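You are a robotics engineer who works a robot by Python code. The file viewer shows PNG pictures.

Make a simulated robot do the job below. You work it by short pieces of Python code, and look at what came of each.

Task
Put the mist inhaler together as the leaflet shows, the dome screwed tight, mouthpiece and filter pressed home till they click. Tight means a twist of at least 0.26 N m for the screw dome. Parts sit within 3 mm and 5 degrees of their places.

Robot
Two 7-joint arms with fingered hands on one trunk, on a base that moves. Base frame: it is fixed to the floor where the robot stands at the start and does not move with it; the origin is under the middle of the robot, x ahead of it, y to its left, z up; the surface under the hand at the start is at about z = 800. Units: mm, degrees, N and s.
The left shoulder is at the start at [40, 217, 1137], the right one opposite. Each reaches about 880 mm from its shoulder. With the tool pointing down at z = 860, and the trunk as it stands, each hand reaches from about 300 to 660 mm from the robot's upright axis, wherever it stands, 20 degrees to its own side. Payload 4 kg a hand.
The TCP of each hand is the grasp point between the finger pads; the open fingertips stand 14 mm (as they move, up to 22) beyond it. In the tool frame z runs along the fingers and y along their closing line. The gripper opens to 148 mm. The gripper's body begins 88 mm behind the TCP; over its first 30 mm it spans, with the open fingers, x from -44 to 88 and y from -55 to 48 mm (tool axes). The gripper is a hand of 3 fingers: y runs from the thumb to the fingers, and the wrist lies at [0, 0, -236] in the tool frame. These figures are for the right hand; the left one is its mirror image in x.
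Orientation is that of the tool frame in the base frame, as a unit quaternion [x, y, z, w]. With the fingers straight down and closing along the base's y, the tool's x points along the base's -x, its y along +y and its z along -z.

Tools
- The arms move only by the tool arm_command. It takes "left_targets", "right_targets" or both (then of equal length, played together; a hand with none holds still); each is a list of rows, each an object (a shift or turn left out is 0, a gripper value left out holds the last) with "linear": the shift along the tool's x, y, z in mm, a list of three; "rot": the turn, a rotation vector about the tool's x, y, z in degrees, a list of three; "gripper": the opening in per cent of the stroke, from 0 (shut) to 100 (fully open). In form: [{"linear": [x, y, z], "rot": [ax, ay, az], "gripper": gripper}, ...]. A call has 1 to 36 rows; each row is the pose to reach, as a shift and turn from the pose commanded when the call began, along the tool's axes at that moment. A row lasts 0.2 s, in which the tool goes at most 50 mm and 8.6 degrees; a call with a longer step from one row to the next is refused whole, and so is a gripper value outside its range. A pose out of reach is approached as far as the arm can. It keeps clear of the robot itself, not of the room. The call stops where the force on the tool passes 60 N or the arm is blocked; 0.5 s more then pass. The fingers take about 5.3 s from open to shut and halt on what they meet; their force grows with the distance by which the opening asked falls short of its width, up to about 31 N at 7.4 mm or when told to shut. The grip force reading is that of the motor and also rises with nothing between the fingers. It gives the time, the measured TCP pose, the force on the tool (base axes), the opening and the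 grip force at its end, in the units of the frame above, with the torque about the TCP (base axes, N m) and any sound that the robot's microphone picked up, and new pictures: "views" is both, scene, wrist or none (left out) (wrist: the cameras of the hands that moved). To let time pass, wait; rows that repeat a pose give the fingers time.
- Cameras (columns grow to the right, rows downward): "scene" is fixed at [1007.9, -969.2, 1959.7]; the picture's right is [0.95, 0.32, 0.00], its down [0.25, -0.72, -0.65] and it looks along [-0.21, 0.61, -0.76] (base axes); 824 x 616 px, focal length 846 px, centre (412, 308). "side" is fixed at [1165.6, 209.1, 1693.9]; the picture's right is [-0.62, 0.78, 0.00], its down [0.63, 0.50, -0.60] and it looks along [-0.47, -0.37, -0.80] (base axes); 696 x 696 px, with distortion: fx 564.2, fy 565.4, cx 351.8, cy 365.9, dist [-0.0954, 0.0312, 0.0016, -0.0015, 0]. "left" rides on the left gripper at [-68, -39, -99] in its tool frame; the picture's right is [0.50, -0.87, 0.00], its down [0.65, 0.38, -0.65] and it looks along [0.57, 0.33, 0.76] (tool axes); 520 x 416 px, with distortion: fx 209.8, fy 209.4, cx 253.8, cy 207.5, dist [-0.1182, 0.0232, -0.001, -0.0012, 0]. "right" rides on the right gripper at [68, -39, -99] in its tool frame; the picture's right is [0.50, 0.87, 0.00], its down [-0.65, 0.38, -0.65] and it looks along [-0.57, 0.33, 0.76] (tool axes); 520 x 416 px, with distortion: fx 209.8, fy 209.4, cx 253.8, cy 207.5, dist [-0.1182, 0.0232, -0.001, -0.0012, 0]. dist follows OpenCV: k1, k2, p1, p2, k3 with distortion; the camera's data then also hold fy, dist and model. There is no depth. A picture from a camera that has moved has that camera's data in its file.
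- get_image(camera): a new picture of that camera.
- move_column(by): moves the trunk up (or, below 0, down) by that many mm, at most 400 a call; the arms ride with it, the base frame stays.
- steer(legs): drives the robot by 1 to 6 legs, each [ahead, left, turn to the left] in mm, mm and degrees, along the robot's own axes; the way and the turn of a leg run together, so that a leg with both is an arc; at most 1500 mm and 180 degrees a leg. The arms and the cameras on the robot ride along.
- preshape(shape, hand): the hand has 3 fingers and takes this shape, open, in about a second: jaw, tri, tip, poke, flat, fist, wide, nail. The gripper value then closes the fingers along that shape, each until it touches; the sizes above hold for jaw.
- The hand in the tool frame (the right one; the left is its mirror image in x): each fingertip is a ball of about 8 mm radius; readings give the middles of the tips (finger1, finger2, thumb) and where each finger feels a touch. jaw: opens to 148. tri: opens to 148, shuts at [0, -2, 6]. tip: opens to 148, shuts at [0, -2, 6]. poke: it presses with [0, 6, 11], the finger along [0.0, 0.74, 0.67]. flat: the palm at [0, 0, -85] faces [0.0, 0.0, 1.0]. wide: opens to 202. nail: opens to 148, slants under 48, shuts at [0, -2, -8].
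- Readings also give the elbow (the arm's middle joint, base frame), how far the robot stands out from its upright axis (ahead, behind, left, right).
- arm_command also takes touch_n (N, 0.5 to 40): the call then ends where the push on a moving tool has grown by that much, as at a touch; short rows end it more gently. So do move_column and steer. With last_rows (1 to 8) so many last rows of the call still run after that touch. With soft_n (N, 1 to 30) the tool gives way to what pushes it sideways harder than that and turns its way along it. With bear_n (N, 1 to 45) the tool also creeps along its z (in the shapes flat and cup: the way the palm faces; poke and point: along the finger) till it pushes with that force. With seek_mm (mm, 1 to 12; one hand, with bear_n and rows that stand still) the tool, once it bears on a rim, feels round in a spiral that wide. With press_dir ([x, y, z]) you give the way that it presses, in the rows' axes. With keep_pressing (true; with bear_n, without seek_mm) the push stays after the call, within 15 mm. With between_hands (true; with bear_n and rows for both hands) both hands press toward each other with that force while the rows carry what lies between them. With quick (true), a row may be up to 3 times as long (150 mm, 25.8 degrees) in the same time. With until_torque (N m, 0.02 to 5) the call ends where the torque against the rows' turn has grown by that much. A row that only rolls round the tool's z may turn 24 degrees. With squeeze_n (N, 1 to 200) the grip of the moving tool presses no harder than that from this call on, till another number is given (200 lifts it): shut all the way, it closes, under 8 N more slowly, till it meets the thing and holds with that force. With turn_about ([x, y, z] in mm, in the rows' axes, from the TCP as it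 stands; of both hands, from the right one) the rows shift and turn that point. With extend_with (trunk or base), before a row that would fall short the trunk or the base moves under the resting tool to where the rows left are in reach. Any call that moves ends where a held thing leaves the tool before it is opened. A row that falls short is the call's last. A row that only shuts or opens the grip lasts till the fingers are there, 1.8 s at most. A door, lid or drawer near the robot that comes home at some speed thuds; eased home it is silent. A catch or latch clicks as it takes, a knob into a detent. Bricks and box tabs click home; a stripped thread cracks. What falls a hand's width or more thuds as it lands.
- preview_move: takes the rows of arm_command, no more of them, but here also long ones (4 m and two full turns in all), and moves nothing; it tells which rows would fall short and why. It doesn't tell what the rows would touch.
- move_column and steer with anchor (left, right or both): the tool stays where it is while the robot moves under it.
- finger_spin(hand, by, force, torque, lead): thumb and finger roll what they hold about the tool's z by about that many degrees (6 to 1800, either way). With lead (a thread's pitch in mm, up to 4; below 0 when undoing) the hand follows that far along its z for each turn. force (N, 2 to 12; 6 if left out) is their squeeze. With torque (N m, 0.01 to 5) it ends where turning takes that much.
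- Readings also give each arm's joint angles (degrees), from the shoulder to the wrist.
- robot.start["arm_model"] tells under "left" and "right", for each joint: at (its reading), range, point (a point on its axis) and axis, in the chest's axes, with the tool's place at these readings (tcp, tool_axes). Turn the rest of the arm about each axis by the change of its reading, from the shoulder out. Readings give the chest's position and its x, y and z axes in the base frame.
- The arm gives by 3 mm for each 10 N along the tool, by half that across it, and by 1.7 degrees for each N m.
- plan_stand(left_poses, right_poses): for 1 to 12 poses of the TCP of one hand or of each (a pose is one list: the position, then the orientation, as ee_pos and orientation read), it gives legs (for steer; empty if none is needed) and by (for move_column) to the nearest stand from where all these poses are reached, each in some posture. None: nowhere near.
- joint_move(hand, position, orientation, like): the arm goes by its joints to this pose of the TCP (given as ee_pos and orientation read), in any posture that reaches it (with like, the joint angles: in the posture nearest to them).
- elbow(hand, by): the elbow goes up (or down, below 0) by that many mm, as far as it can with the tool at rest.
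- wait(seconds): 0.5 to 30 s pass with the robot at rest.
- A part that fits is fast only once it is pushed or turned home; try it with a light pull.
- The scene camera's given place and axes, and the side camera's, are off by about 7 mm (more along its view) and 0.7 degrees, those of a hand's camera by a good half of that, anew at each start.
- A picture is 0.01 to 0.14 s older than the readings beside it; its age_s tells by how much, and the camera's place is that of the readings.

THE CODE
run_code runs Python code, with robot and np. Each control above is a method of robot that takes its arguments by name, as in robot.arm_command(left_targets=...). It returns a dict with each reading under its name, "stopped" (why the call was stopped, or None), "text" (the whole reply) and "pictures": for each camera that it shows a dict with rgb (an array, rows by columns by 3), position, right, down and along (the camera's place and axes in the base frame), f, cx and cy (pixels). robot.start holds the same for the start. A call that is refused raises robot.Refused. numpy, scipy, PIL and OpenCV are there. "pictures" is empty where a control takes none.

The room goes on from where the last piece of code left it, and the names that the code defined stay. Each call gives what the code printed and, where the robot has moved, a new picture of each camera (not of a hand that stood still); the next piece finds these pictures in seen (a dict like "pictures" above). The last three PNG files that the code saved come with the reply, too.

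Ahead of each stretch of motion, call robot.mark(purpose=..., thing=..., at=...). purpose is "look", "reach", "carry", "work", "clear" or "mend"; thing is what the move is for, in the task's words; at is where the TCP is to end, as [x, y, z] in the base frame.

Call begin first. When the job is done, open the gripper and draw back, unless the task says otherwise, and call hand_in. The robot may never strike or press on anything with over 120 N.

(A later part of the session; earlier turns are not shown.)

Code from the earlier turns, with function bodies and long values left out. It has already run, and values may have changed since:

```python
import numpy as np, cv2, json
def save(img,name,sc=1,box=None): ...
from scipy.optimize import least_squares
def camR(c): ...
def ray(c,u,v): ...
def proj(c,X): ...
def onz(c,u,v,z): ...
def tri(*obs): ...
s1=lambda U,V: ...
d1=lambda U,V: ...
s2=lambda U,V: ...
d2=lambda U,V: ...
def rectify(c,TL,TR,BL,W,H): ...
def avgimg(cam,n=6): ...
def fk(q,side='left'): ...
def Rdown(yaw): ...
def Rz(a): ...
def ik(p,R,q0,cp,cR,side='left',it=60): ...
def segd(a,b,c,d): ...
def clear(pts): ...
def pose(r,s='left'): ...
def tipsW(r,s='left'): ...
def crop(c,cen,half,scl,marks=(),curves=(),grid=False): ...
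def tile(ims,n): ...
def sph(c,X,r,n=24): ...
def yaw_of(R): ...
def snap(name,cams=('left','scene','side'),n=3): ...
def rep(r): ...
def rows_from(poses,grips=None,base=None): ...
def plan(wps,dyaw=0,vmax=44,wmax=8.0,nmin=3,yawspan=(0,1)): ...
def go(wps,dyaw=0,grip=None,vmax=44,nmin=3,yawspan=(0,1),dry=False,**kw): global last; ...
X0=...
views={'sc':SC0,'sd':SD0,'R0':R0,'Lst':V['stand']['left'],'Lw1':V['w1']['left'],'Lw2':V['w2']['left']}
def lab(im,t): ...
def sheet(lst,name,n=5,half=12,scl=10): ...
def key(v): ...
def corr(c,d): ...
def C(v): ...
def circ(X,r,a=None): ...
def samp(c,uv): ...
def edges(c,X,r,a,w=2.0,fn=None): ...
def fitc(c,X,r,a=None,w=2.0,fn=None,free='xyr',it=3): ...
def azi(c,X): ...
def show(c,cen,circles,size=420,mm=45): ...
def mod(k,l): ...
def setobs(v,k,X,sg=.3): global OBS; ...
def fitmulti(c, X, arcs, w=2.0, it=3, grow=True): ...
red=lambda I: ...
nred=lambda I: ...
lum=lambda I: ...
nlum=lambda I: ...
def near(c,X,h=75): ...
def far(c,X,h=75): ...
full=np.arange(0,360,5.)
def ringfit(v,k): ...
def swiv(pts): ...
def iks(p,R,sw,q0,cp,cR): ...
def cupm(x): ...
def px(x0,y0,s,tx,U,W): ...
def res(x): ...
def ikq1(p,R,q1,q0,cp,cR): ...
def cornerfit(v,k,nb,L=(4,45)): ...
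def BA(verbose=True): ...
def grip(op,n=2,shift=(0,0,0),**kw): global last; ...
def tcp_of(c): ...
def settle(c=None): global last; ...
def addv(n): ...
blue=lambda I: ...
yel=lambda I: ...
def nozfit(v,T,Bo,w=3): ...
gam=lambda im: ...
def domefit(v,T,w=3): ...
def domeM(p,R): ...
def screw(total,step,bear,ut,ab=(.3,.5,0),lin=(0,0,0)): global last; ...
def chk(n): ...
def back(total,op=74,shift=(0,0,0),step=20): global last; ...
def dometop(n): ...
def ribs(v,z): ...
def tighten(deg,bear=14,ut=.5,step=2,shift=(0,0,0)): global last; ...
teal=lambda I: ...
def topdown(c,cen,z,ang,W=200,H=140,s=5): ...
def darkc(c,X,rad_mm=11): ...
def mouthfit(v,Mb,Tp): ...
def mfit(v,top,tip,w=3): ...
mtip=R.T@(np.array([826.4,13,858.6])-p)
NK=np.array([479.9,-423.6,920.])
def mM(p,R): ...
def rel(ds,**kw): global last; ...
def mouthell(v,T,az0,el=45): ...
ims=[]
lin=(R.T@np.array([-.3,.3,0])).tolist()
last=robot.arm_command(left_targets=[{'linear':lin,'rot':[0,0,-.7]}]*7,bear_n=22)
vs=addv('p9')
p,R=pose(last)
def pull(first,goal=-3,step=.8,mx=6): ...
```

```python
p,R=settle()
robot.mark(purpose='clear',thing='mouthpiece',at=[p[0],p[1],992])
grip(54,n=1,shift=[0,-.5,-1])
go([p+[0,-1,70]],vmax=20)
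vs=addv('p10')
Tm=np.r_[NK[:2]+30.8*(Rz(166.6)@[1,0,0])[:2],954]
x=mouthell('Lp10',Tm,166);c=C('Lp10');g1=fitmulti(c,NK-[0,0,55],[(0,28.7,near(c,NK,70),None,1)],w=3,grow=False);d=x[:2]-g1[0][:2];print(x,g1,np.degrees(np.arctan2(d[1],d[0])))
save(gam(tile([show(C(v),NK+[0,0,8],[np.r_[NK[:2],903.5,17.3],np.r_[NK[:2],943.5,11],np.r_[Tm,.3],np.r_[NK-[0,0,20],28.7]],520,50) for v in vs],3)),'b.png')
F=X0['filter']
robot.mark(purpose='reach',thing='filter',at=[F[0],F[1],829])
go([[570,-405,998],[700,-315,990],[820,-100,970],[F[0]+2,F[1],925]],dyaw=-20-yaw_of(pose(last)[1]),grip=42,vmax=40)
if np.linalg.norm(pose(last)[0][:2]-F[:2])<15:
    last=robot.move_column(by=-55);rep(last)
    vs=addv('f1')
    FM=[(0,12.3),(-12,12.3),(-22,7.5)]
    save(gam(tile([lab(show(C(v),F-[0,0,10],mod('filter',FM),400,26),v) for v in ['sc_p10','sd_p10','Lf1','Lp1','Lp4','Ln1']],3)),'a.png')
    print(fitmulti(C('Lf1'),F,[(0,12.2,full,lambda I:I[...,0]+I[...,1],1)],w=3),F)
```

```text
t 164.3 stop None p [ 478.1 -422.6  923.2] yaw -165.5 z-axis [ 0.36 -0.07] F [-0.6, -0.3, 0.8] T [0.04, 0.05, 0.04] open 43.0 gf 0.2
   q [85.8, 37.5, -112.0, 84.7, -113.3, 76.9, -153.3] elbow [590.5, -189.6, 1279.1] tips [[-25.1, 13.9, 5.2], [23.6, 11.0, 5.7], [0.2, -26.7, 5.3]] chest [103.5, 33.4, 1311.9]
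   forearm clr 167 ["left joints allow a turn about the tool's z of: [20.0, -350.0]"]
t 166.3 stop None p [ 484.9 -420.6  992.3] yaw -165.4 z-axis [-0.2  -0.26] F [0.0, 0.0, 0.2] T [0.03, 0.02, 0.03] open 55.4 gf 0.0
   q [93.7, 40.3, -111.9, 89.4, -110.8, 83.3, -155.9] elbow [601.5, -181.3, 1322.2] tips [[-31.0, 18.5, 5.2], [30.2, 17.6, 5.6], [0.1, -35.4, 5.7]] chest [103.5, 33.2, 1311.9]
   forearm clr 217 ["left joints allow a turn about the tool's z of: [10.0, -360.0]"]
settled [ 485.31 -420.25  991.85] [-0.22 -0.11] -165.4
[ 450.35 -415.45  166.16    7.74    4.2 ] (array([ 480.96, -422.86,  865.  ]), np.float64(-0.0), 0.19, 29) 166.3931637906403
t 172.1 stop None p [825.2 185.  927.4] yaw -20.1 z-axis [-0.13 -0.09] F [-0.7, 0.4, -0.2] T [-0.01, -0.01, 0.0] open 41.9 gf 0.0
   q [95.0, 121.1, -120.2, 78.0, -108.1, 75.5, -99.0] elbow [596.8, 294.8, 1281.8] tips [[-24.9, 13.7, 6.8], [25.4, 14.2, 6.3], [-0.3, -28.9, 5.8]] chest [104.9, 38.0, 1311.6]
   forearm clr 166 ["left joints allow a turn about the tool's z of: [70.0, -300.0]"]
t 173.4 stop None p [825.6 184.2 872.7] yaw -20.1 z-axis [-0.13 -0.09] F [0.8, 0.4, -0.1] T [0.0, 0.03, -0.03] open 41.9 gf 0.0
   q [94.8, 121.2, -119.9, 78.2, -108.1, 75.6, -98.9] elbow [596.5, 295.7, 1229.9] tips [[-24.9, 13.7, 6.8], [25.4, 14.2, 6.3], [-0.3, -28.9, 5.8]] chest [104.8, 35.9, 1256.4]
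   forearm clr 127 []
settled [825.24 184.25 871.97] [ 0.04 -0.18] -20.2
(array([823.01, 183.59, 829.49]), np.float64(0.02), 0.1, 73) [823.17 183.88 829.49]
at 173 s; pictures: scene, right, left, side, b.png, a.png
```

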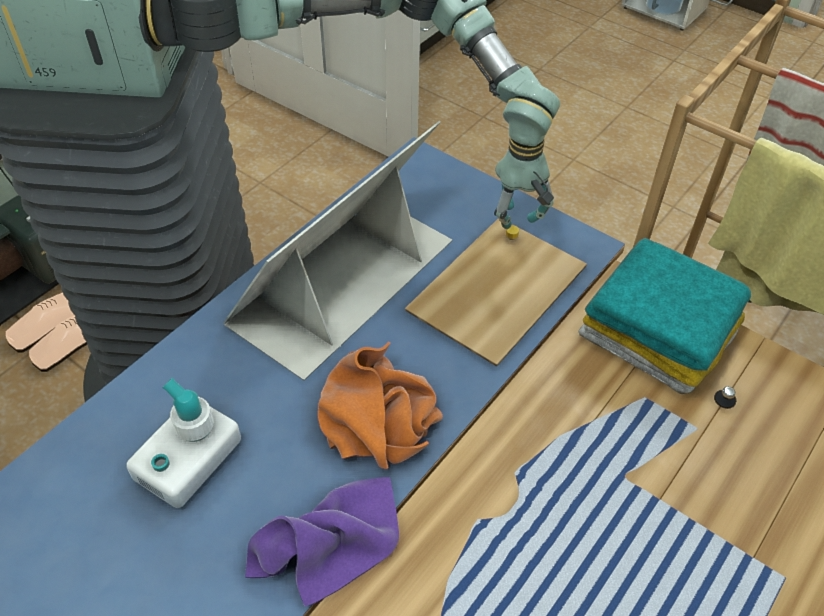

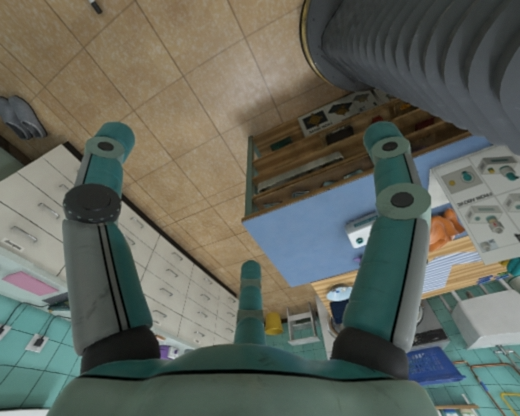

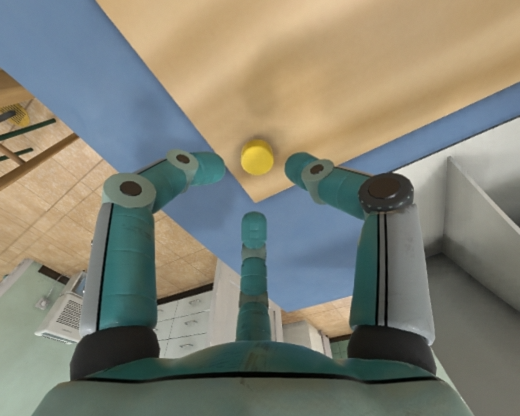

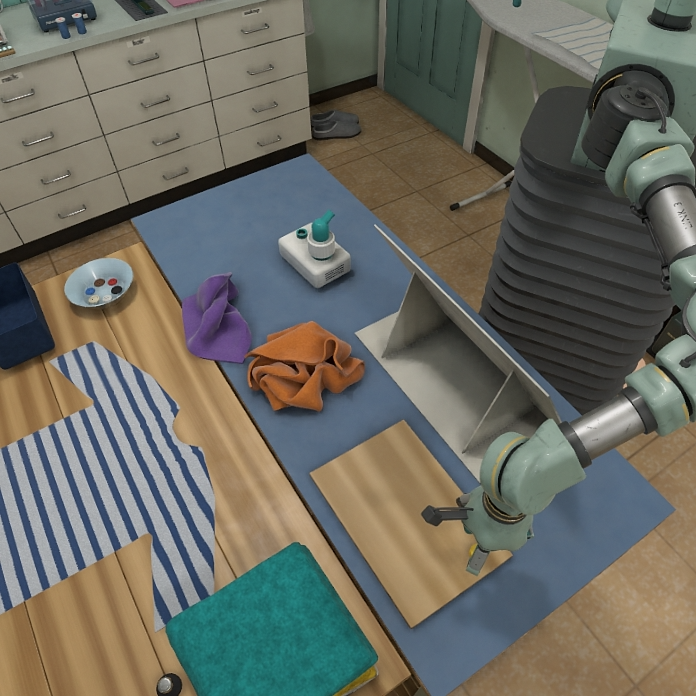

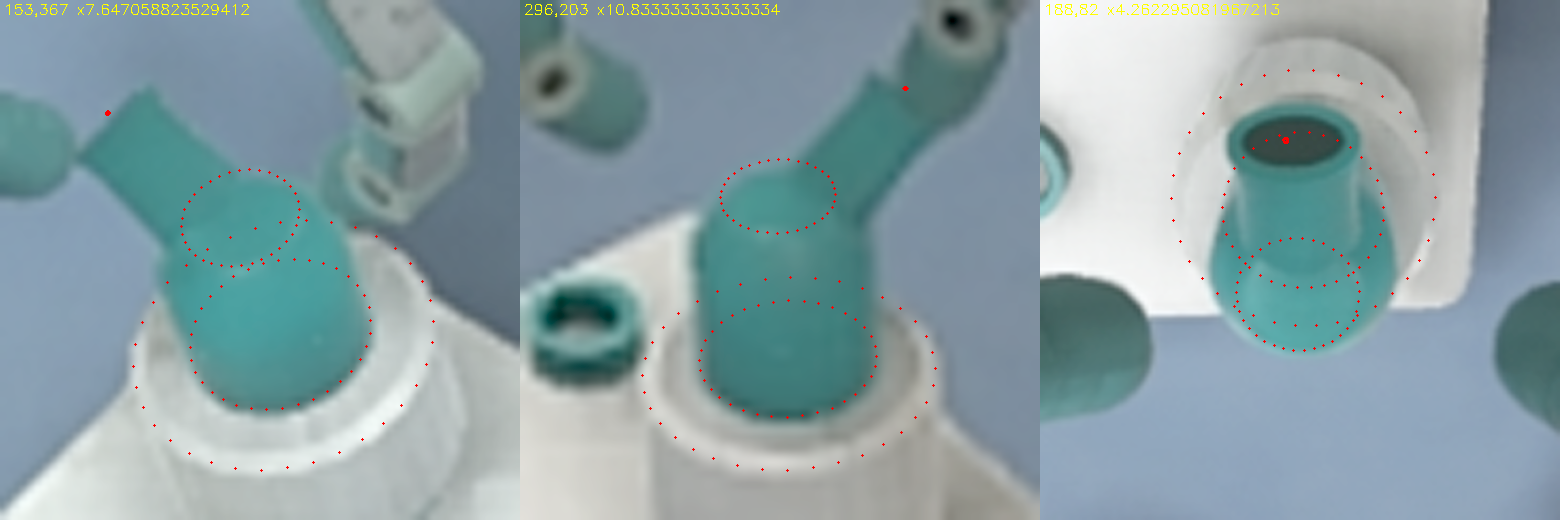

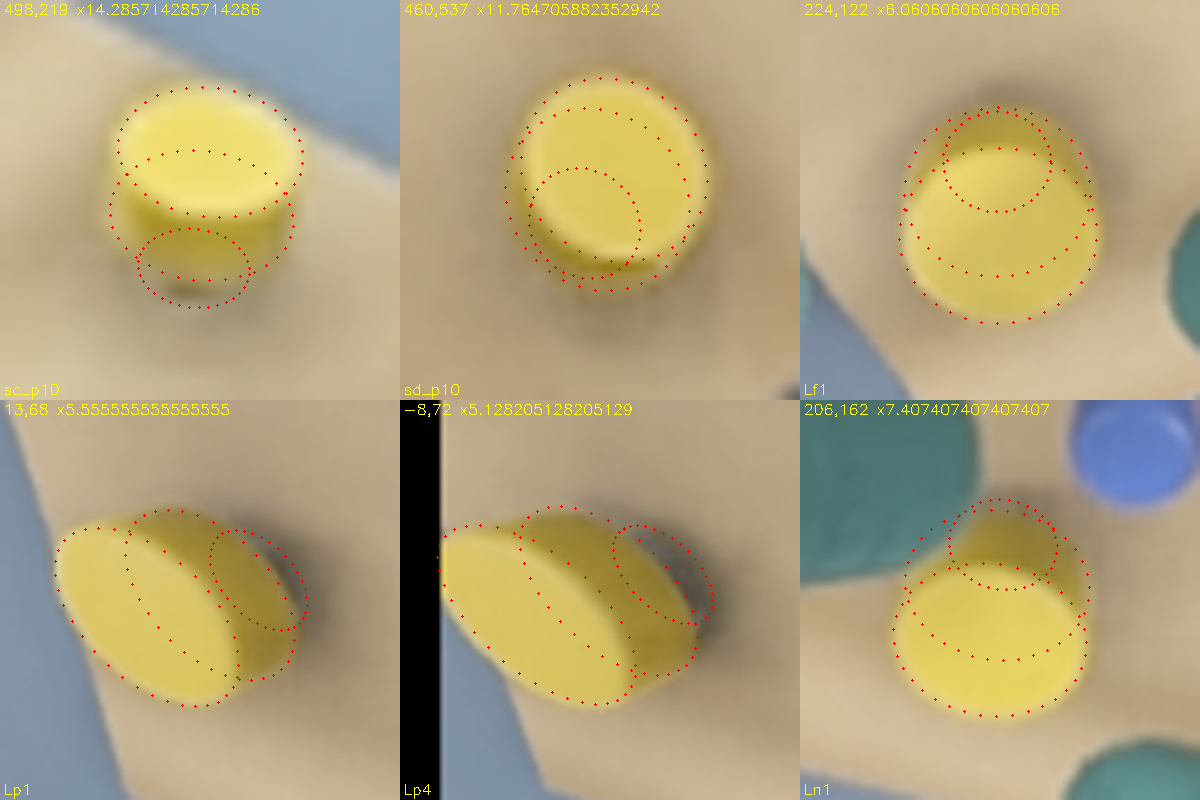

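```python
F=np.array([823.1,183.7,829.3]);R=pose(last)[1];o_=R@[.3,1,0];tg=np.array([F[0]-o_[0],F[1]-o_[1],829.6])
go([tg+[0,0,26],tg],vmax=5,grip=38)
vs=addv('f2');p,R=pose(last)
rg=lambda I:I[...,0]+I[...,1]
f=fitmulti(C('Lf2'),F,[(0,12.2,full,rg,1)],w=4);d=f[0]-(p+R@[.3,1,0]);print(f,d)
if np.linalg.norm(d[:2])<4 and f[2]<.3:
    grip(0,n=4,shift=[d[0]*.7,d[1]*.7,d[2]*.7],squeeze_n=15)
    vs=addv('f3');p,R=pose(last)
    f=fitmulti(C('Lf3'),F,[(0,12.2,full,rg,1)],w=4);g=fitmulti(C('Lf3'),f[0]-[0,0,12],[(0,12.2,near(C('Lf3'),F,50),yel,1)],w=3,grow=False);print(f,g,R.T@(f[0]-p),R.T@(g[0]-p))
save(gam(tile([show(C(v),F-[0,0,8],mod('filter',FM),520,30) for v in vs],3)),'a.png')
```

```text
t 176.3 stop None p [823.2 183.5 827.8] yaw -20.1 z-axis [-0.26  0.51] F [1.2, 0.0, 0.0] T [0.0, 0.0, 0.01] open 38.7 gf 0.0
   q [101.5, 119.1, -130.6, 74.0, -106.4, 69.9, -97.6] elbow [603.2, 281.0, 1208.0] tips [[-23.1, 13.1, 6.0], [22.9, 12.5, 5.5], [0.2, -27.4, 5.5]] chest [105.0, 35.6, 1256.6]
   forearm clr 103 ["left joints allow a turn about the tool's z of: [70.0, -290.0]"]
settled [824.51 181.56 829.09] [-0.3   0.31] -20.2
(array([823.02, 183.18, 829.3 ]), np.float64(-0.06), 0.1, 73) [-1.55  0.59  0.2 ]
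t 177.6 stop None p [823.1 183.  828.2] yaw -20.1 z-axis [-0.26  0.51] F [-0.1, -0.6, -0.1] T [0.04, 0.0, -0.02] open 23.2 gf 14.8
   q [101.3, 119.3, -130.6, 74.5, -106.5, 69.7, -97.3] elbow [603.6, 281.4, 1207.7] tips [[-15.5, 8.3, 5.3], [14.8, 9.1, 5.5], [0.2, -16.1, 4.9]] chest [105.0, 35.7, 1256.6]
   forearm clr 103 ['left_mean force: [0.02, 0.04, 0.1]', 'left_touch: [[-10.3, 6.4, 4.4], [11.1, 6.0, 5.7], [2.0, -12.4, 4.5]]', 'right_mean force: [-0.02, -0.13, -0.09]', "left joints allow a turn about the tool's z of: [70.0, -290.0]"]
settled [822.94 182.45 828.38] [-0.19  0.39] -20.1
(array([821.93, 183.93, 829.3 ]), np.float64(0.04), 0.2, 73) (array([822.02, 183.08, 817.3 ]), np.float64(-0.0), 0.18, 19) [ 1.47  1.04 -0.91] [ 1.03  0.22 11.09]
at 178 s; pictures: scene, left, side, a.png
```

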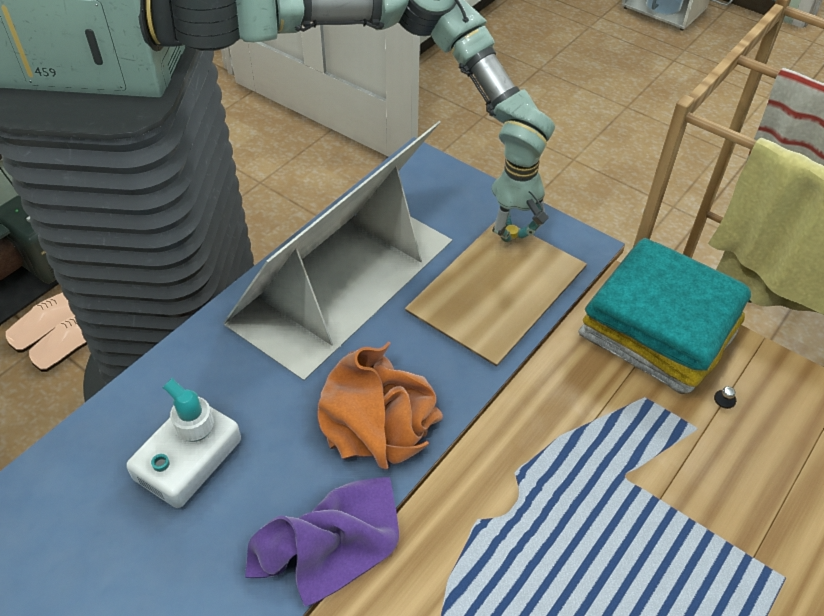

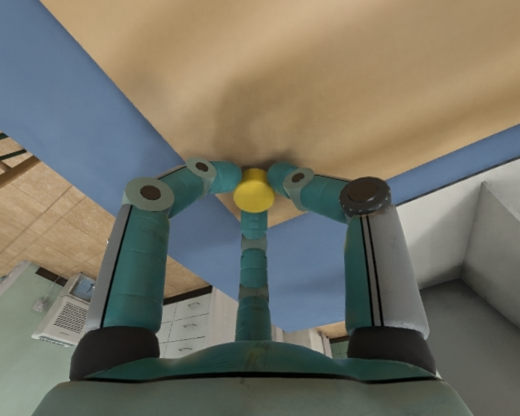

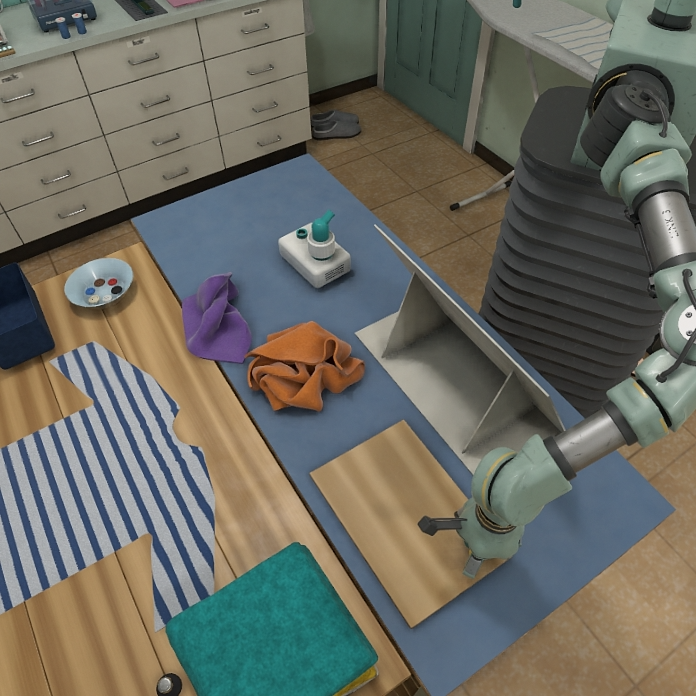

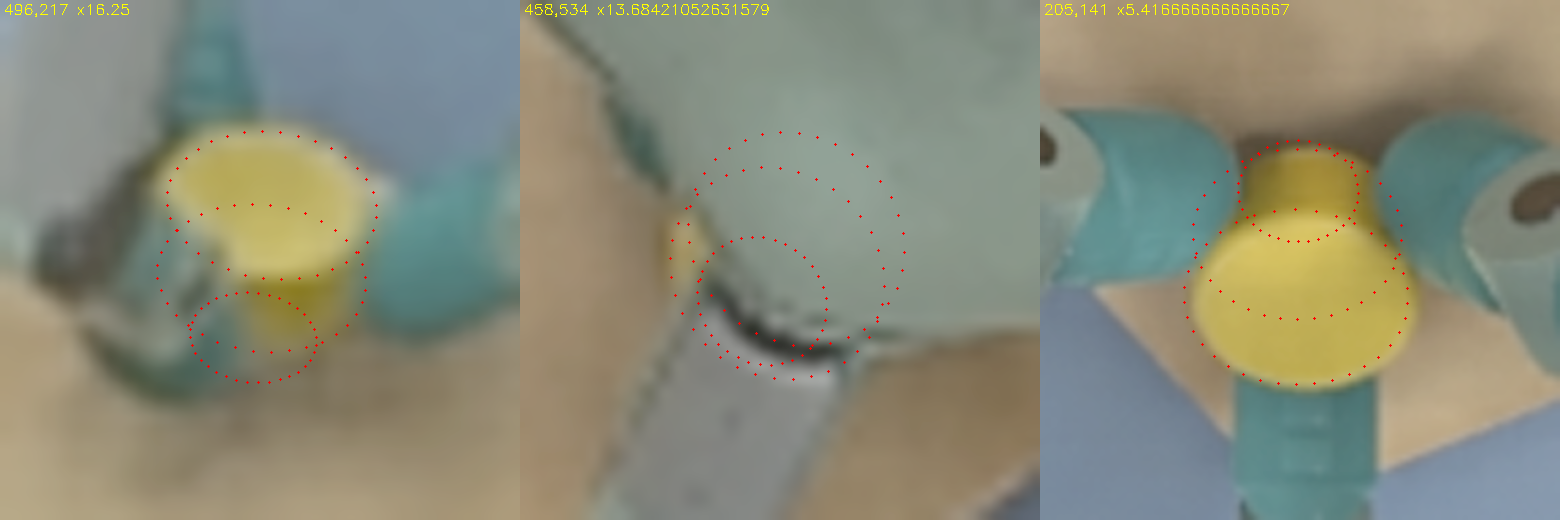

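```python
fT=R.T@(f[0]-p);fAx=R.T@[0,0,1.];SR=X0['smallring']
robot.mark(purpose='carry',thing='filter',at=[SR[0],SR[1],877])
last=robot.move_column(by=50);rep(last);settle()
off=Rdown(-133.4)@fT;tg=np.array([SR[0]-off[0],SR[1]-off[1],0])
r=go([[838,140,915],[820,-100,970],[700,-330,990],[570,-465,995],tg+[0,0,985]],dyaw=-125-yaw_of(pose(last)[1]),vmax=40)
if r is not None:
    addv('f4')
    go([tg+[0,0,965],tg+[0,0,903]],dyaw=-133.4-yaw_of(pose(last)[1]),vmax=9,yawspan=(0,.3))
    vs=addv('f5');p,R=pose(last)
    def fM(p,R): t=p+R@fT;a=R@fAx;return [np.r_[t,12.2],np.r_[t-12*a,12.2],np.r_[t-22*a,7]]
    save(gam(tile([show(C(v),SR+[0,0,15],fM(p,R)+mod('smallring',[(0,12),(0,8)]),620,40) for v in vs],3)),'a.png')
```

```text
t 178.9 stop None p [822.9 182.1 877.4] yaw -20.1 z-axis [-0.17  0.38] F [0.3, -0.4, 0.3] T [0.01, 0.02, 0.01] open 22.9 gf 15.2
   q [102.7, 119.5, -131.1, 74.2, -107.5, 70.2, -97.5] elbow [602.7, 283.6, 1256.7] tips [[-15.4, 8.6, 5.0], [14.8, 9.1, 5.5], [0.2, -16.1, 4.9]] chest [103.9, 36.2, 1308.2]
   forearm clr 132 ['left_touch: [[-9.7, 5.7, 5.1], [10.5, 5.8, 5.6], [-0.1, -12.2, 5.0]]']
t 185.1 stop None p [ 463.  -496.   984.8] yaw -124.7 z-axis [ 0.21 -0.15] F [0.4, 0.1, -0.6] T [-0.04, 0.0, 0.0] open 22.6 gf 15.0
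   q [90.6, 27.7, -109.3, 68.3, -107.6, 86.0, -124.8] elbow [548.5, -236.7, 1301.9] tips [[-15.0, 8.8, 5.0], [14.8, 9.1, 5.5], [0.2, -16.1, 4.9]] chest [103.0, 32.0, 1307.4]
   forearm clr 225 ['left_touch: [[-10.8, 6.9, 5.2], [10.8, 7.5, 4.7], [1.0, -12.2, 6.0]]', "left joints allow a turn about the tool's z of: [40.0, -320.0]"]
settled [ 461.07 -494.75  984.52] [ 0.16 -0.12] -124.7
t 188.1 stop None p [ 462.  -499.4  903.1] yaw -133.3 z-axis [0.32 0.14] F [-0.4, -0.1, 0.4] T [0.0, 0.01, 0.0] open 22.6 gf 15.2
   q [81.9, 24.0, -109.6, 59.6, -107.3, 78.7, -134.1] elbow [523.6, -244.7, 1249.4] tips [[-15.0, 8.8, 5.0], [14.8, 9.1, 5.5], [0.2, -16.1, 4.9]] chest [102.9, 31.9, 1307.4]
   forearm clr 173 ['left_touch: [[-9.6, 7.0, 5.3], [11.2, 7.6, 4.5], [0.7, -11.9, 5.0]]', "left joints allow a turn about the tool's z of: [30.0, -330.0]"]
settled [ 461.42 -498.84  901.16] [0.17 0.09] -133.3
at 188 s; pictures: scene, right, left, side, a.png
```

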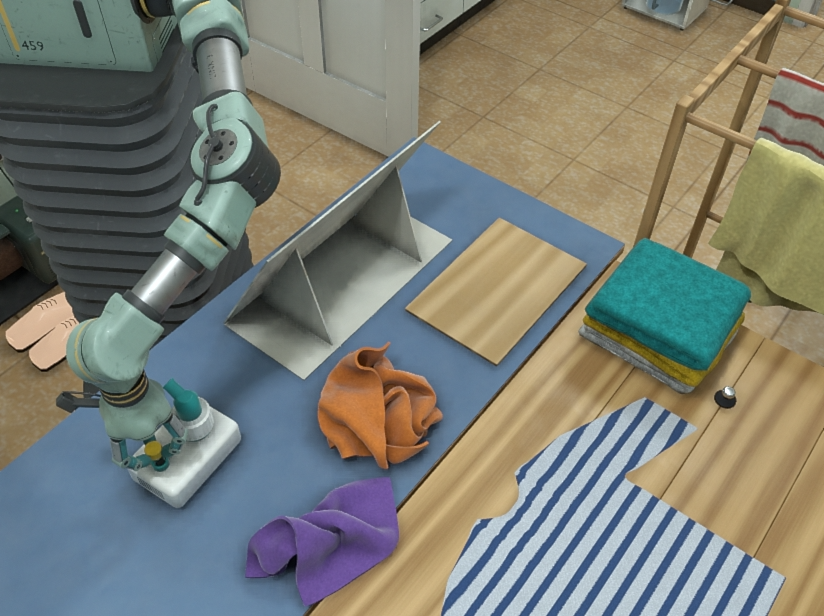

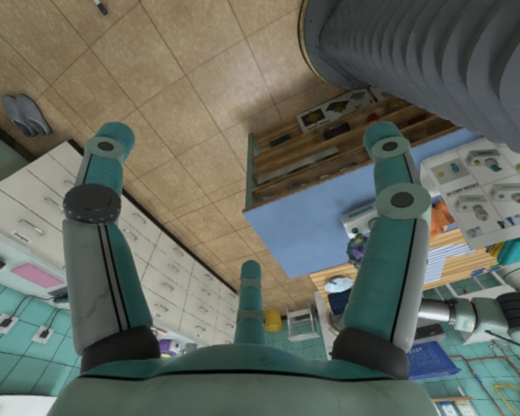

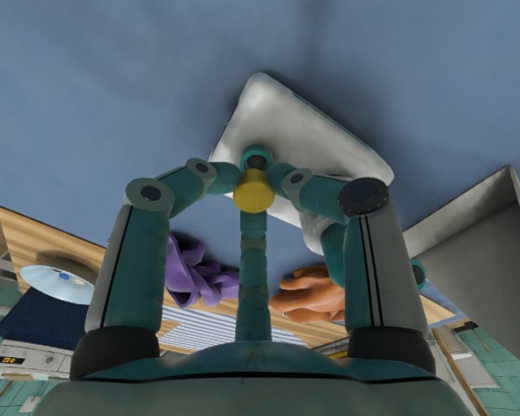

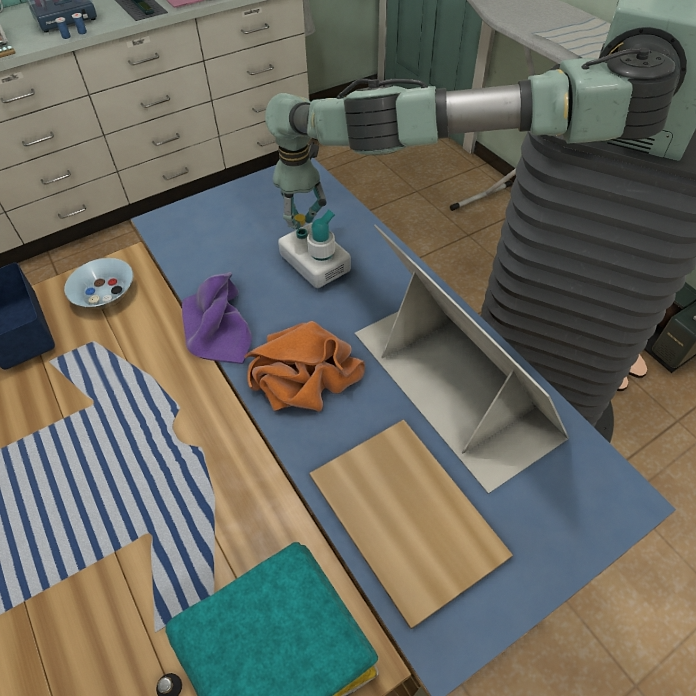

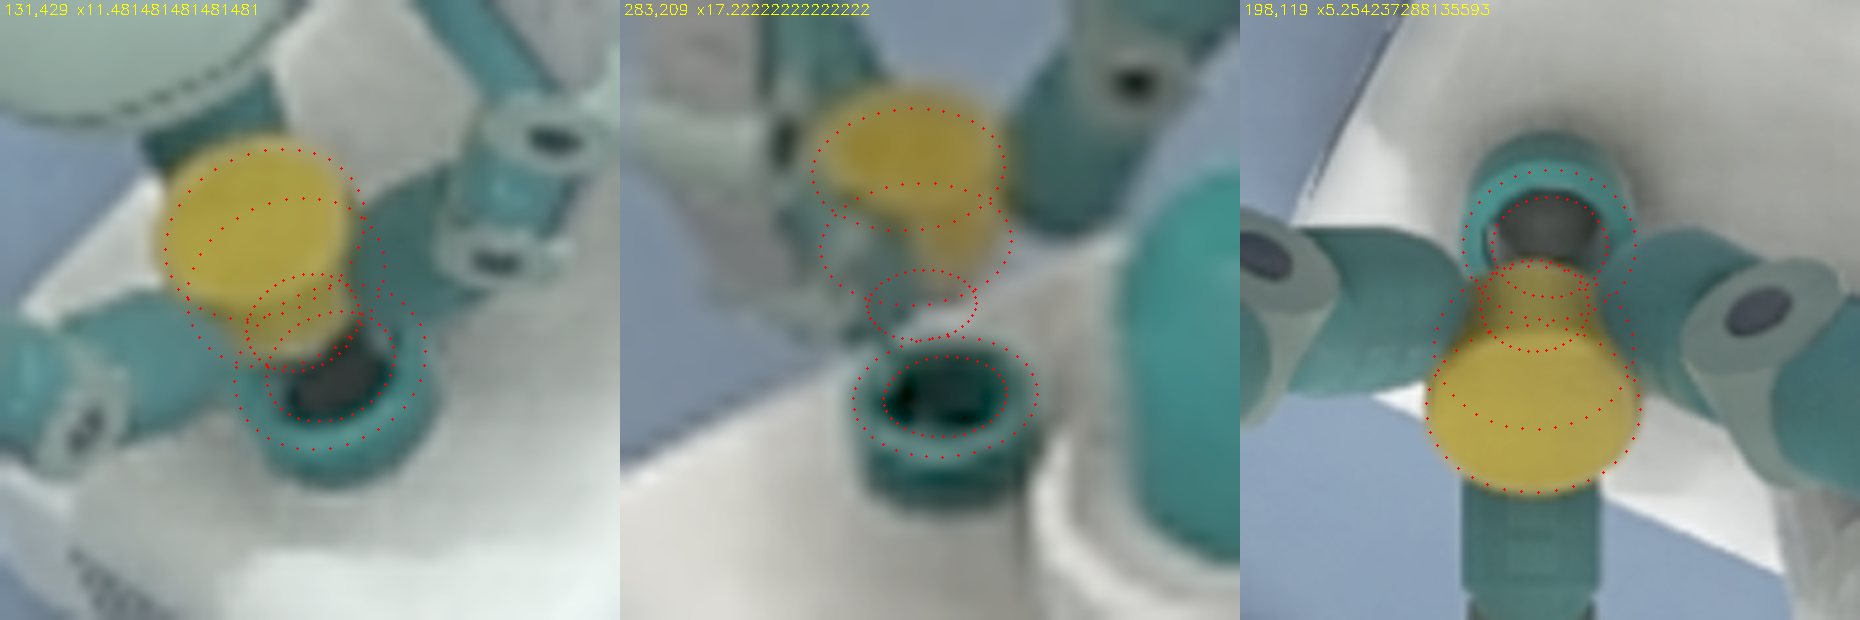

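```python
def filt_off(n,p,R):
    T=p+R@fT+[0,0,1];ob=[]
    for v in('sc_'+n,'sd_'+n,'L'+n):
        c=C(v);f=fitmulti(c,T,[(0,12.2,far(c,T,110),red,1),(0,12.0,near(c,T,50),rg,1)],w=3);print(v,f);ob.append((c,proj(c,f[0])[0]))
    c=C('L'+n);g=fitmulti(c,SR,[(0,8.3,near(c,SR,85),lambda I:-I[...,1],1),(-10,12,near(c,SR,70),nred,1)],w=3,grow=False);print('ring L',g)
    rsc=ringfit('sc_f3','smallring')[0];rsd=ringfit('sd_f3','smallring')[0];print(rsc,rsd)
    def res(x):
        Tt,Rr,dl=x[:3],x[3:6],x[6:]
        return np.r_[(proj(ob[0][0],Tt)[0]-ob[0][1])/.2,(proj(ob[1][0],Tt)[0]-ob[1][1])/.25,(proj(c,Tt+dl)[0]-ob[2][1])/.4,(proj(c,Rr+dl)[0]-proj(c,g[0])[0])/.5,(proj(C('sc'),Rr)[0]-proj(C('sc'),rsc)[0])/.2,(proj(C('sd'),Rr)[0]-proj(C('sd'),rsd)[0])/.25,dl/1.5]
    s=least_squares(res,np.r_[T,SR,0,0,0]);print(s.x,s.fun.round(1));return s.x[:3]-s.x[3:6]
d=filt_off('f5',p,R);print(d)
c=C('Lf5');f=fitmulti(c,p+R@fT,[(0,12.2,full,rg,1)],w=3);g=fitmulti(c,f[0]-[0,0,12],[(0,12.2,near(c,f[0],45),yel,1)],w=3,grow=False);print(R.T@(f[0]-p),R.T@(g[0]-p))
c=C('Lf2');f=fitmulti(c,F,[(0,12.2,full,rg,1)],w=3);g=fitmulti(c,f[0]-[0,0,12],[(0,12.2,near(c,f[0],45),yel,1)],w=3,grow=False);print('upright ref',tcp_of(views['Lf2'])[1].T@(g[0]-f[0]))
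```

```text
sc_f5 (array([ 461.26, -498.03,  903.08]), np.float64(0.21), 0.21, 64)
sd_f5 (array([ 460.85, -500.55,  903.08]), np.float64(-0.01), 0.3, 66)
Lf5 (array([ 463.03, -498.95,  903.08]), np.float64(-0.35), 0.22, 63)
ring L (array([ 461.34, -497.19,  865.4 ]), np.float64(0.0), 0.11, 64)
[ 462.24 -496.79  865.4 ] [ 462.75 -496.26  865.4 ]
[ 462.25 -498.89  904.91  462.11 -496.65  865.     -0.36   -0.39   -0.34] [ 0.1  0.2  0.3 -0.2  0.   0.   0.   0.   0.1  0.2  0.3 -0.3 -0.2 -0.3 -0.2]
[ 0.14 -2.23 39.91]
[ 1.8   1.62 -0.91] [ 0.97  0.78 11.09]
upright ref [-0.45 -0.4  12.  ]
at 188 s; pictures: none, as the robot has not moved
```

```python
rel([[.1,.8,-2],[.2,1.7,-6],[.2,1.7,-10],[.2,1.7,-13.5]],squeeze_n=28)
vs=addv('f6');p,R=pose(last)
d=filt_off('f6',p,R);print(d)
save(gam(tile([show(C(v),SR+[0,0,10],fM(p,R)+mod('smallring',[(0,12),(0,8)]),620,35) for v in vs],3)),'a.png')
```

```text
t 189.4 stop None p [ 461.9 -497.5  891. ] yaw -133.3 z-axis [0.32 0.14] F [0.0, 0.3, 0.9] T [-0.01, 0.02, -0.01] open 22.9 gf 27.6
   q [80.5, 23.7, -109.5, 58.5, -107.4, 77.4, -134.1] elbow [523.9, -244.1, 1242.4] tips [[-13.8, 9.4, 5.1], [15.1, 10.4, 4.9], [-0.5, -15.1, 3.5]] chest [102.9, 31.9, 1307.4]
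   forearm clr 166 ['left_touch: [[-10.0, 6.8, 5.0], [10.4, 6.9, 5.1], [0.7, -11.3, 4.4]]', "left joints allow a turn about the tool's z of: [30.0, -330.0]"]
settled [ 462.2  -496.32  889.3 ] [0.21 0.29] -133.3
sc_f6 (array([ 463.23, -497.43,  891.21]), np.float64(0.59), 0.29, 67)
sd_f6 (array([ 463.25, -498.73,  891.21]), np.float64(-0.23), 0.21, 67)
Lf6 (array([ 464.62, -496.72,  891.21]), np.float64(-0.29), 0.48, 65)
ring L (array([ 462.27, -496.12,  865.4 ]), np.float64(-0.0), 0.19, 61)
[ 462.24 -496.79  865.4 ] [ 462.75 -496.26  865.4 ]
[ 463.72 -497.78  892.09  462.21 -496.75  865.14    0.08    0.75    0.19] [ 0.2 -0.1  0.6 -0.1 -0.3 -0.   0.3 -0.   0.2  0.3  0.  -0.5  0.1  0.5  0.1]
[ 1.51 -1.03 26.95]
at 189 s; pictures: scene, left, side, a.png
```

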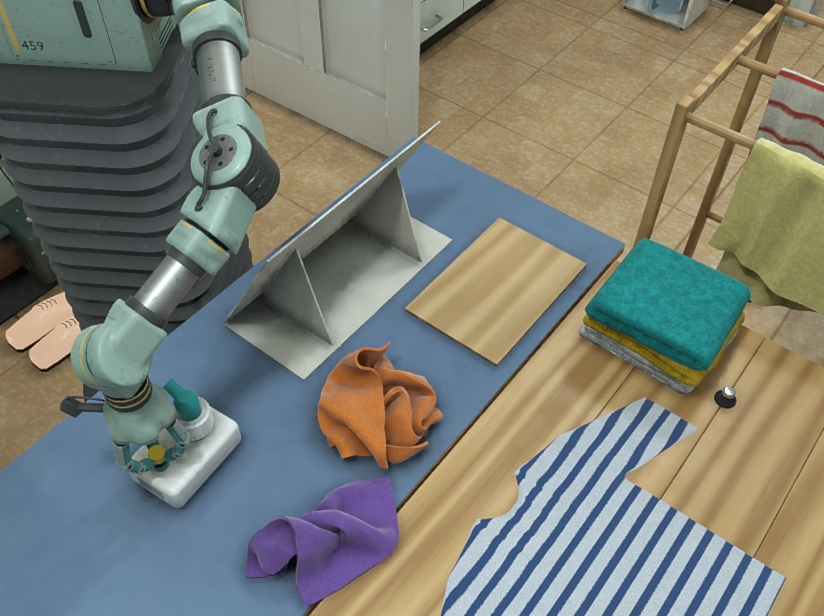

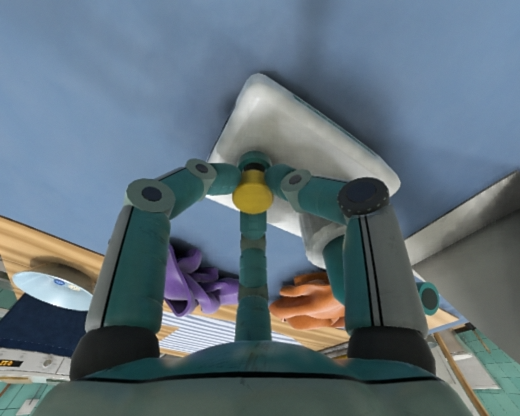

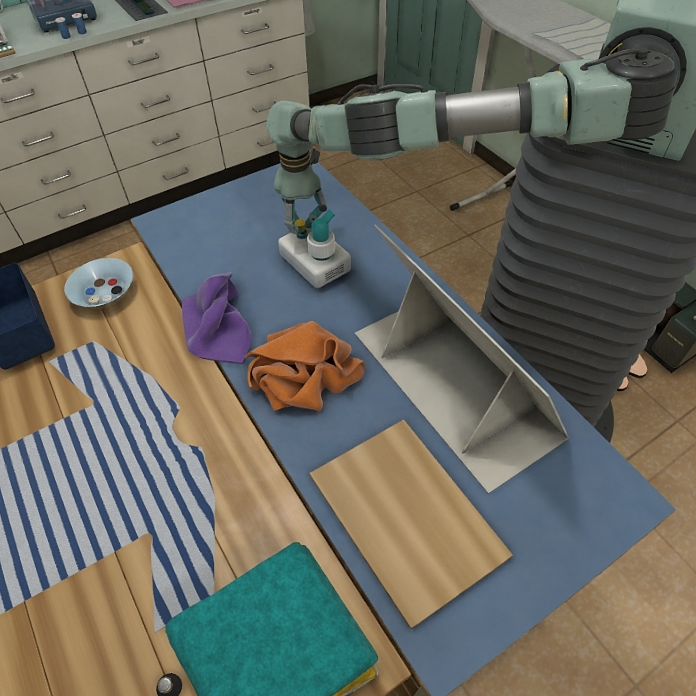

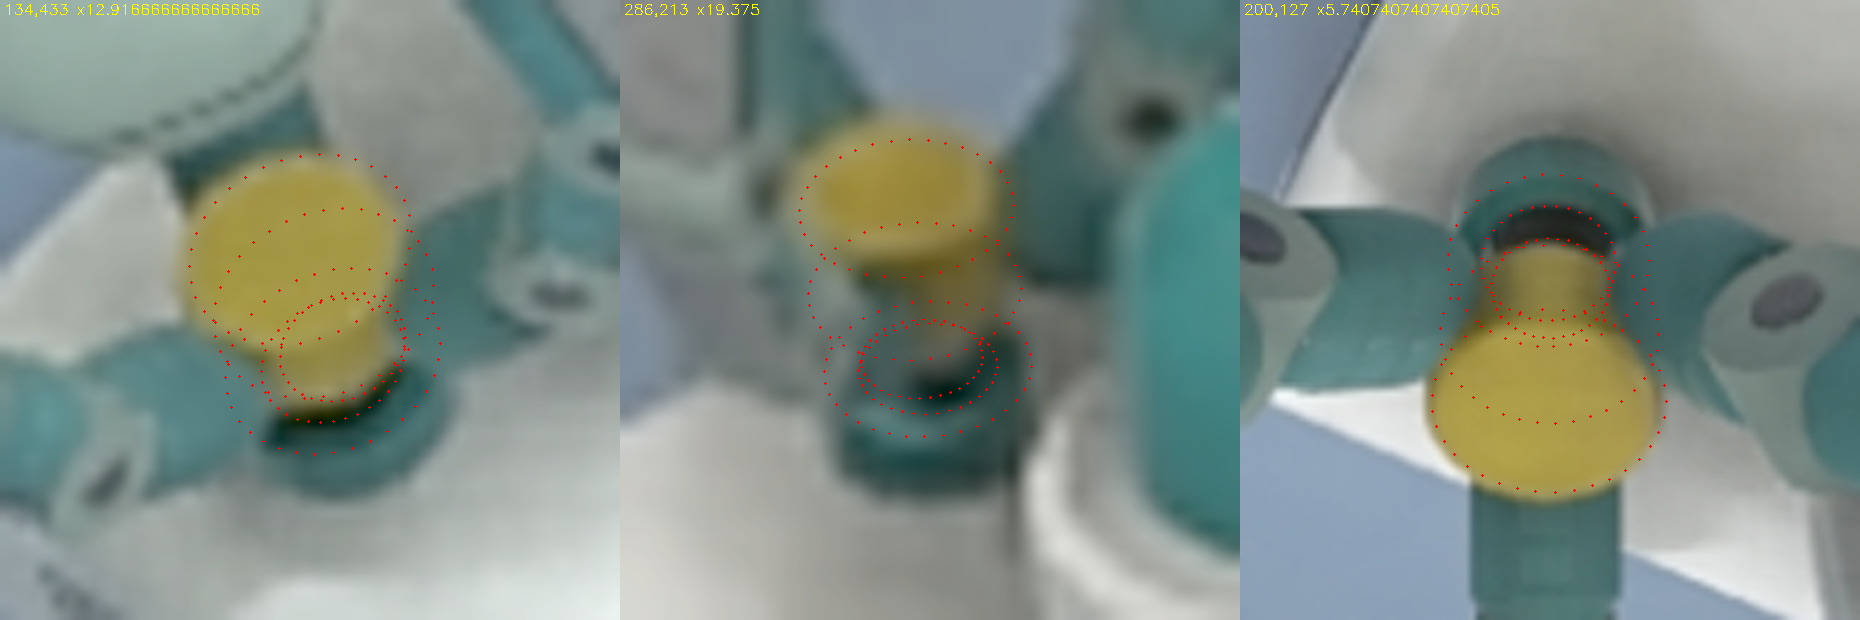

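```python
rel([[-.6,.5,-.5],[-1.0,.9,-1.5]]+[[-1.0,.9,-z] for z in(3,4.5,6,8,10,12,14,16)],touch_n=5)
vs=addv('f7');p,R=pose(last)
def ftop(n):
    p,R=pose(last);T=p+R@fT+[0,0,2];ob=[]
    for v in('sc_'+n,'sd_'+n,'L'+n):
        c=C(v);f=fitmulti(c,T,[(0,12.2,far(c,T,110),red,1),(0,12.0,near(c,T,50),rg,1)],w=4 if v[0]=='L' else 3);ob.append((c,*proj(c,f[0])[0]))
    X,e=tri(*ob);print('top',X,e,'rel ring',X-[462.2,-496.7,865.1],'in tool',R.T@(X-p));return X
ftop('f7')
save(gam(tile([show(C(v),SR+[0,0,8],fM(p,R)[:2]+mod('smallring',[(-10,12)]),620,35) for v in vs],3)),'a.png')
```

```text
t 192.2 stop stopped in row 10 (left hand): the force on the tool changed by as much as was asked; the commanded pose now lies on the row's line, as far along as the tool got p [ 461.3 -497.2  875.1] yaw -133.2 z-axis [0.22 0.35] F [0.0, 1.8, 1.2] T [0.0, -0.01, 0.0] open 22.5 gf 27.9
   q [78.8, 22.7, -109.4, 56.3, -107.2, 76.3, -134.7] elbow [518.4, -246.8, 1232.2] tips [[-13.8, 9.4, 5.1], [15.0, 8.8, 4.7], [-0.5, -15.1, 3.5]] chest [102.8, 33.0, 1306.3]
   forearm clr 157 ['left_touch: [[-10.3, 7.0, 5.6], [10.8, 7.2, 4.6], [0.8, -11.4, 5.3]]', "left joints allow a turn about the tool's z of: [30.0, -330.0]", 'heard: snap', "stopped in row 10 (left hand): the force on the tool changed by as much as was asked; the commanded pose now lies on the row's line, as far along as the tool got"]
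settled [ 460.89 -495.29  874.62] [0.21 0.12] -133.3
top [ 462.4 -496.2  877.9] [0.6, 0.6, 1.0] rel ring [ 0.2  0.5 12.8] in tool [ 0.39  1.73 -3.27]
at 192 s; pictures: scene, left, side, a.png
```

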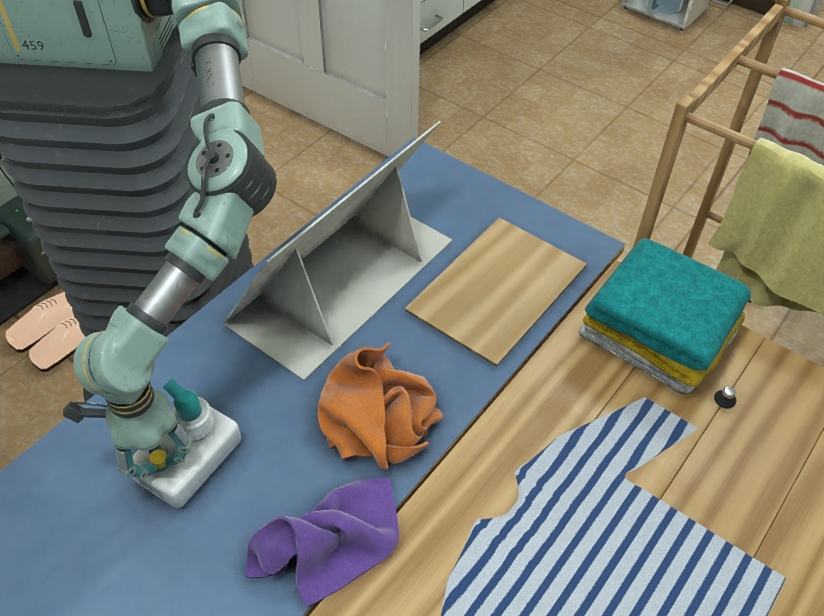

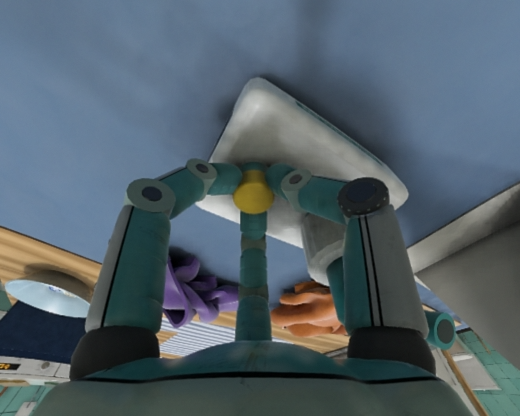

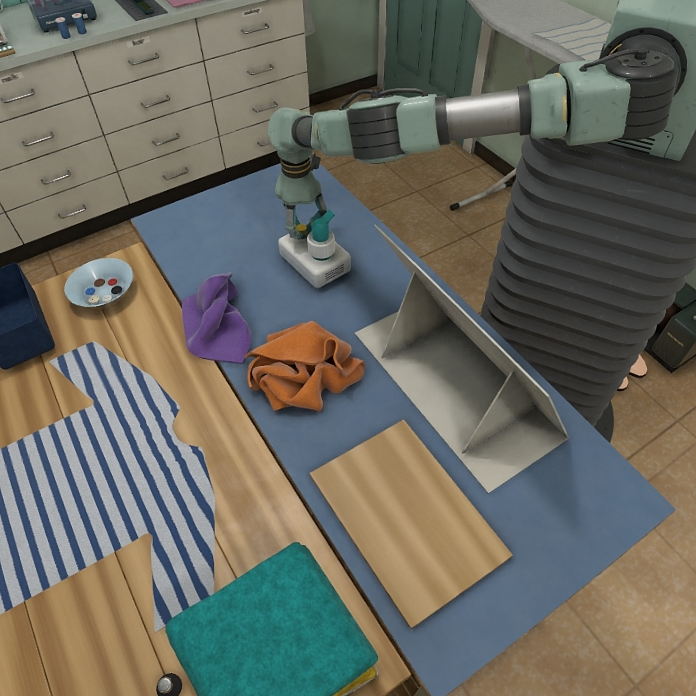

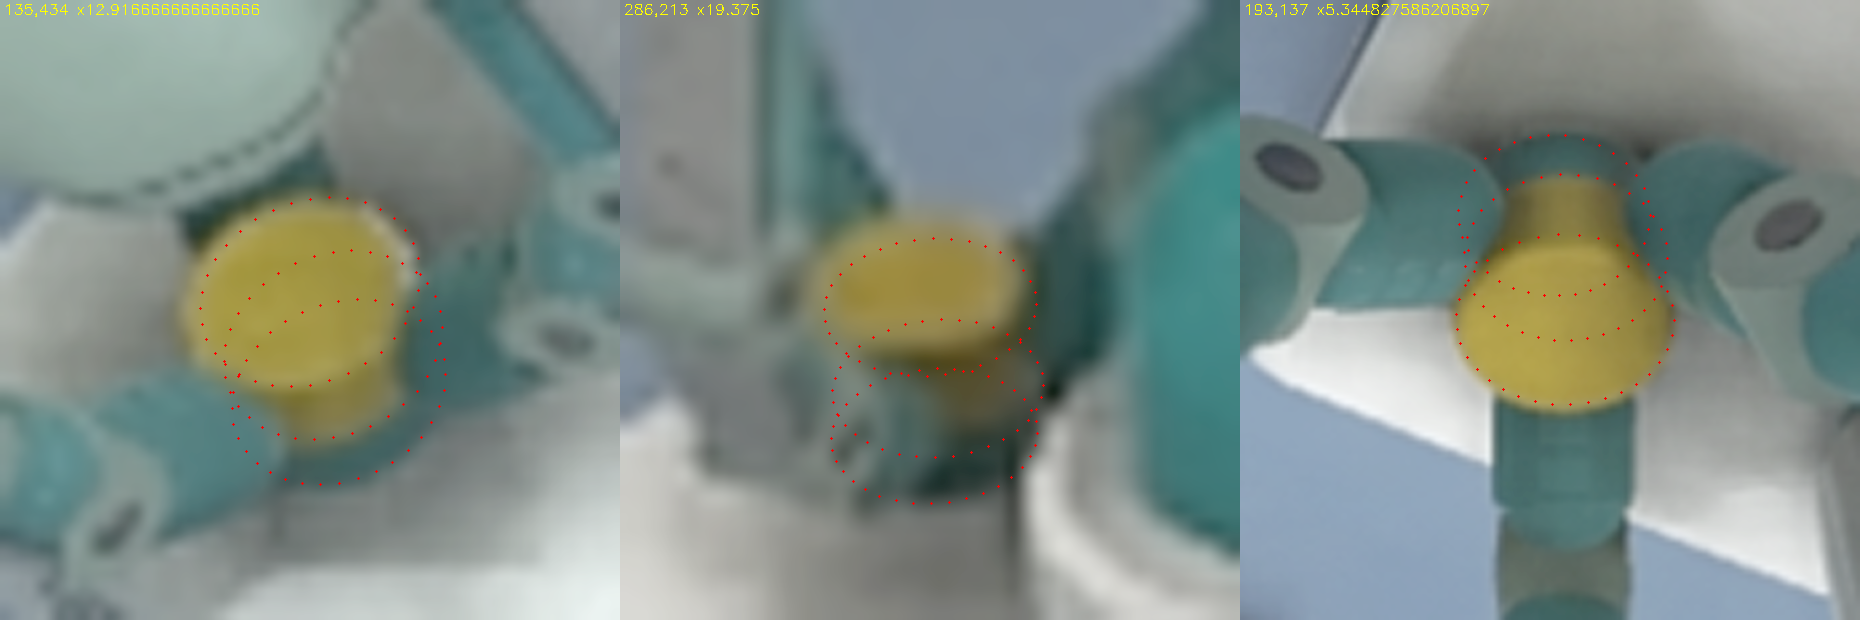

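```python
p,R=pose(last)
robot.mark(purpose='work',thing='filter',at=[p[0],p[1],p[2]-1])
last=robot.arm_command(left_targets=[{'linear':(R.T@np.array([0,.3,0])).tolist()}]*5,bear_n=11);rep(last)
fz=last['left_wrist_force'][2]
pull(float(np.clip(fz*.55+1.2,1,7.5)),goal=-2.5)
vs=addv('f8');ftop('f8')
```

```text
t 193.4 stop None p [ 463.4 -496.5  874.2] yaw -133.2 z-axis [0.21 0.09] F [0.0, 3.6, 11.0] T [0.02, -0.05, -0.02] open 23.2 gf 28.1
   q [78.6, 22.4, -109.3, 55.5, -107.1, 76.2, -135.1] elbow [515.7, -245.8, 1229.0] tips [[-14.2, 8.6, 4.1], [15.0, 8.8, 4.7], [-0.5, -15.1, 3.5]] chest [102.8, 33.8, 1307.1]
   forearm clr 154 ['left_mean force: [-0.16, 3.89, 8.93]', 'left_touch: [[-10.1, 7.1, 5.9], [11.0, 6.8, 5.0], [1.5, -10.4, 4.2]]', 'right_mean force: [-0.19, -0.03, -0.2]', "left joints allow a turn about the tool's z of: [30.0, -330.0]"]
t 194.2 stop None p [ 461.6 -496.8  874.7] yaw -133.2 z-axis [0.33 0.39] F [-1.1, 4.3, -0.8] T [0.04, 0.02, 0.01] open 23.2 gf 27.9
   q [78.8, 22.6, -109.4, 55.9, -107.0, 76.4, -135.2] elbow [518.1, -247.3, 1231.3] tips [[-14.0, 8.5, 4.7], [15.0, 8.8, 4.7], [-0.5, -15.1, 3.5]] chest [102.4, 33.8, 1307.7]
   forearm clr 156 ['left_touch: [[-9.8, 7.3, 4.5], [11.2, 6.7, 5.0], [1.2, -11.6, 5.2]]', "left joints allow a turn about the tool's z of: [30.0, -330.0]"]
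t 194.8 stop None p [ 461.5 -496.7  874.9] yaw -133.2 z-axis [0.33 0.39] F [-0.9, 2.3, -2.9] T [0.0, -0.02, 0.01] open 23.2 gf 27.6
   q [78.9, 22.7, -109.5, 56.2, -107.1, 76.4, -134.9] elbow [517.1, -244.1, 1232.3] tips [[-14.0, 8.5, 4.7], [15.0, 8.8, 4.7], [-0.5, -15.1, 3.5]] chest [103.0, 32.0, 1307.1]
   forearm clr 156 ['left_touch: [[-9.2, 6.9, 4.5], [11.5, 6.2, 5.7], [0.5, -12.4, 4.8]]', "left joints allow a turn about the tool's z of: [30.0, -330.0]"]
settled [ 461.12 -495.45  874.8 ] [0.15 0.24] -133.3
top [ 462.5 -496.2  878.1] [0.7, 0.6, 0.8] rel ring [ 0.3  0.5 13. ] in tool [ 0.42  1.52 -3.3 ]
at 195 s; pictures: scene, side
```

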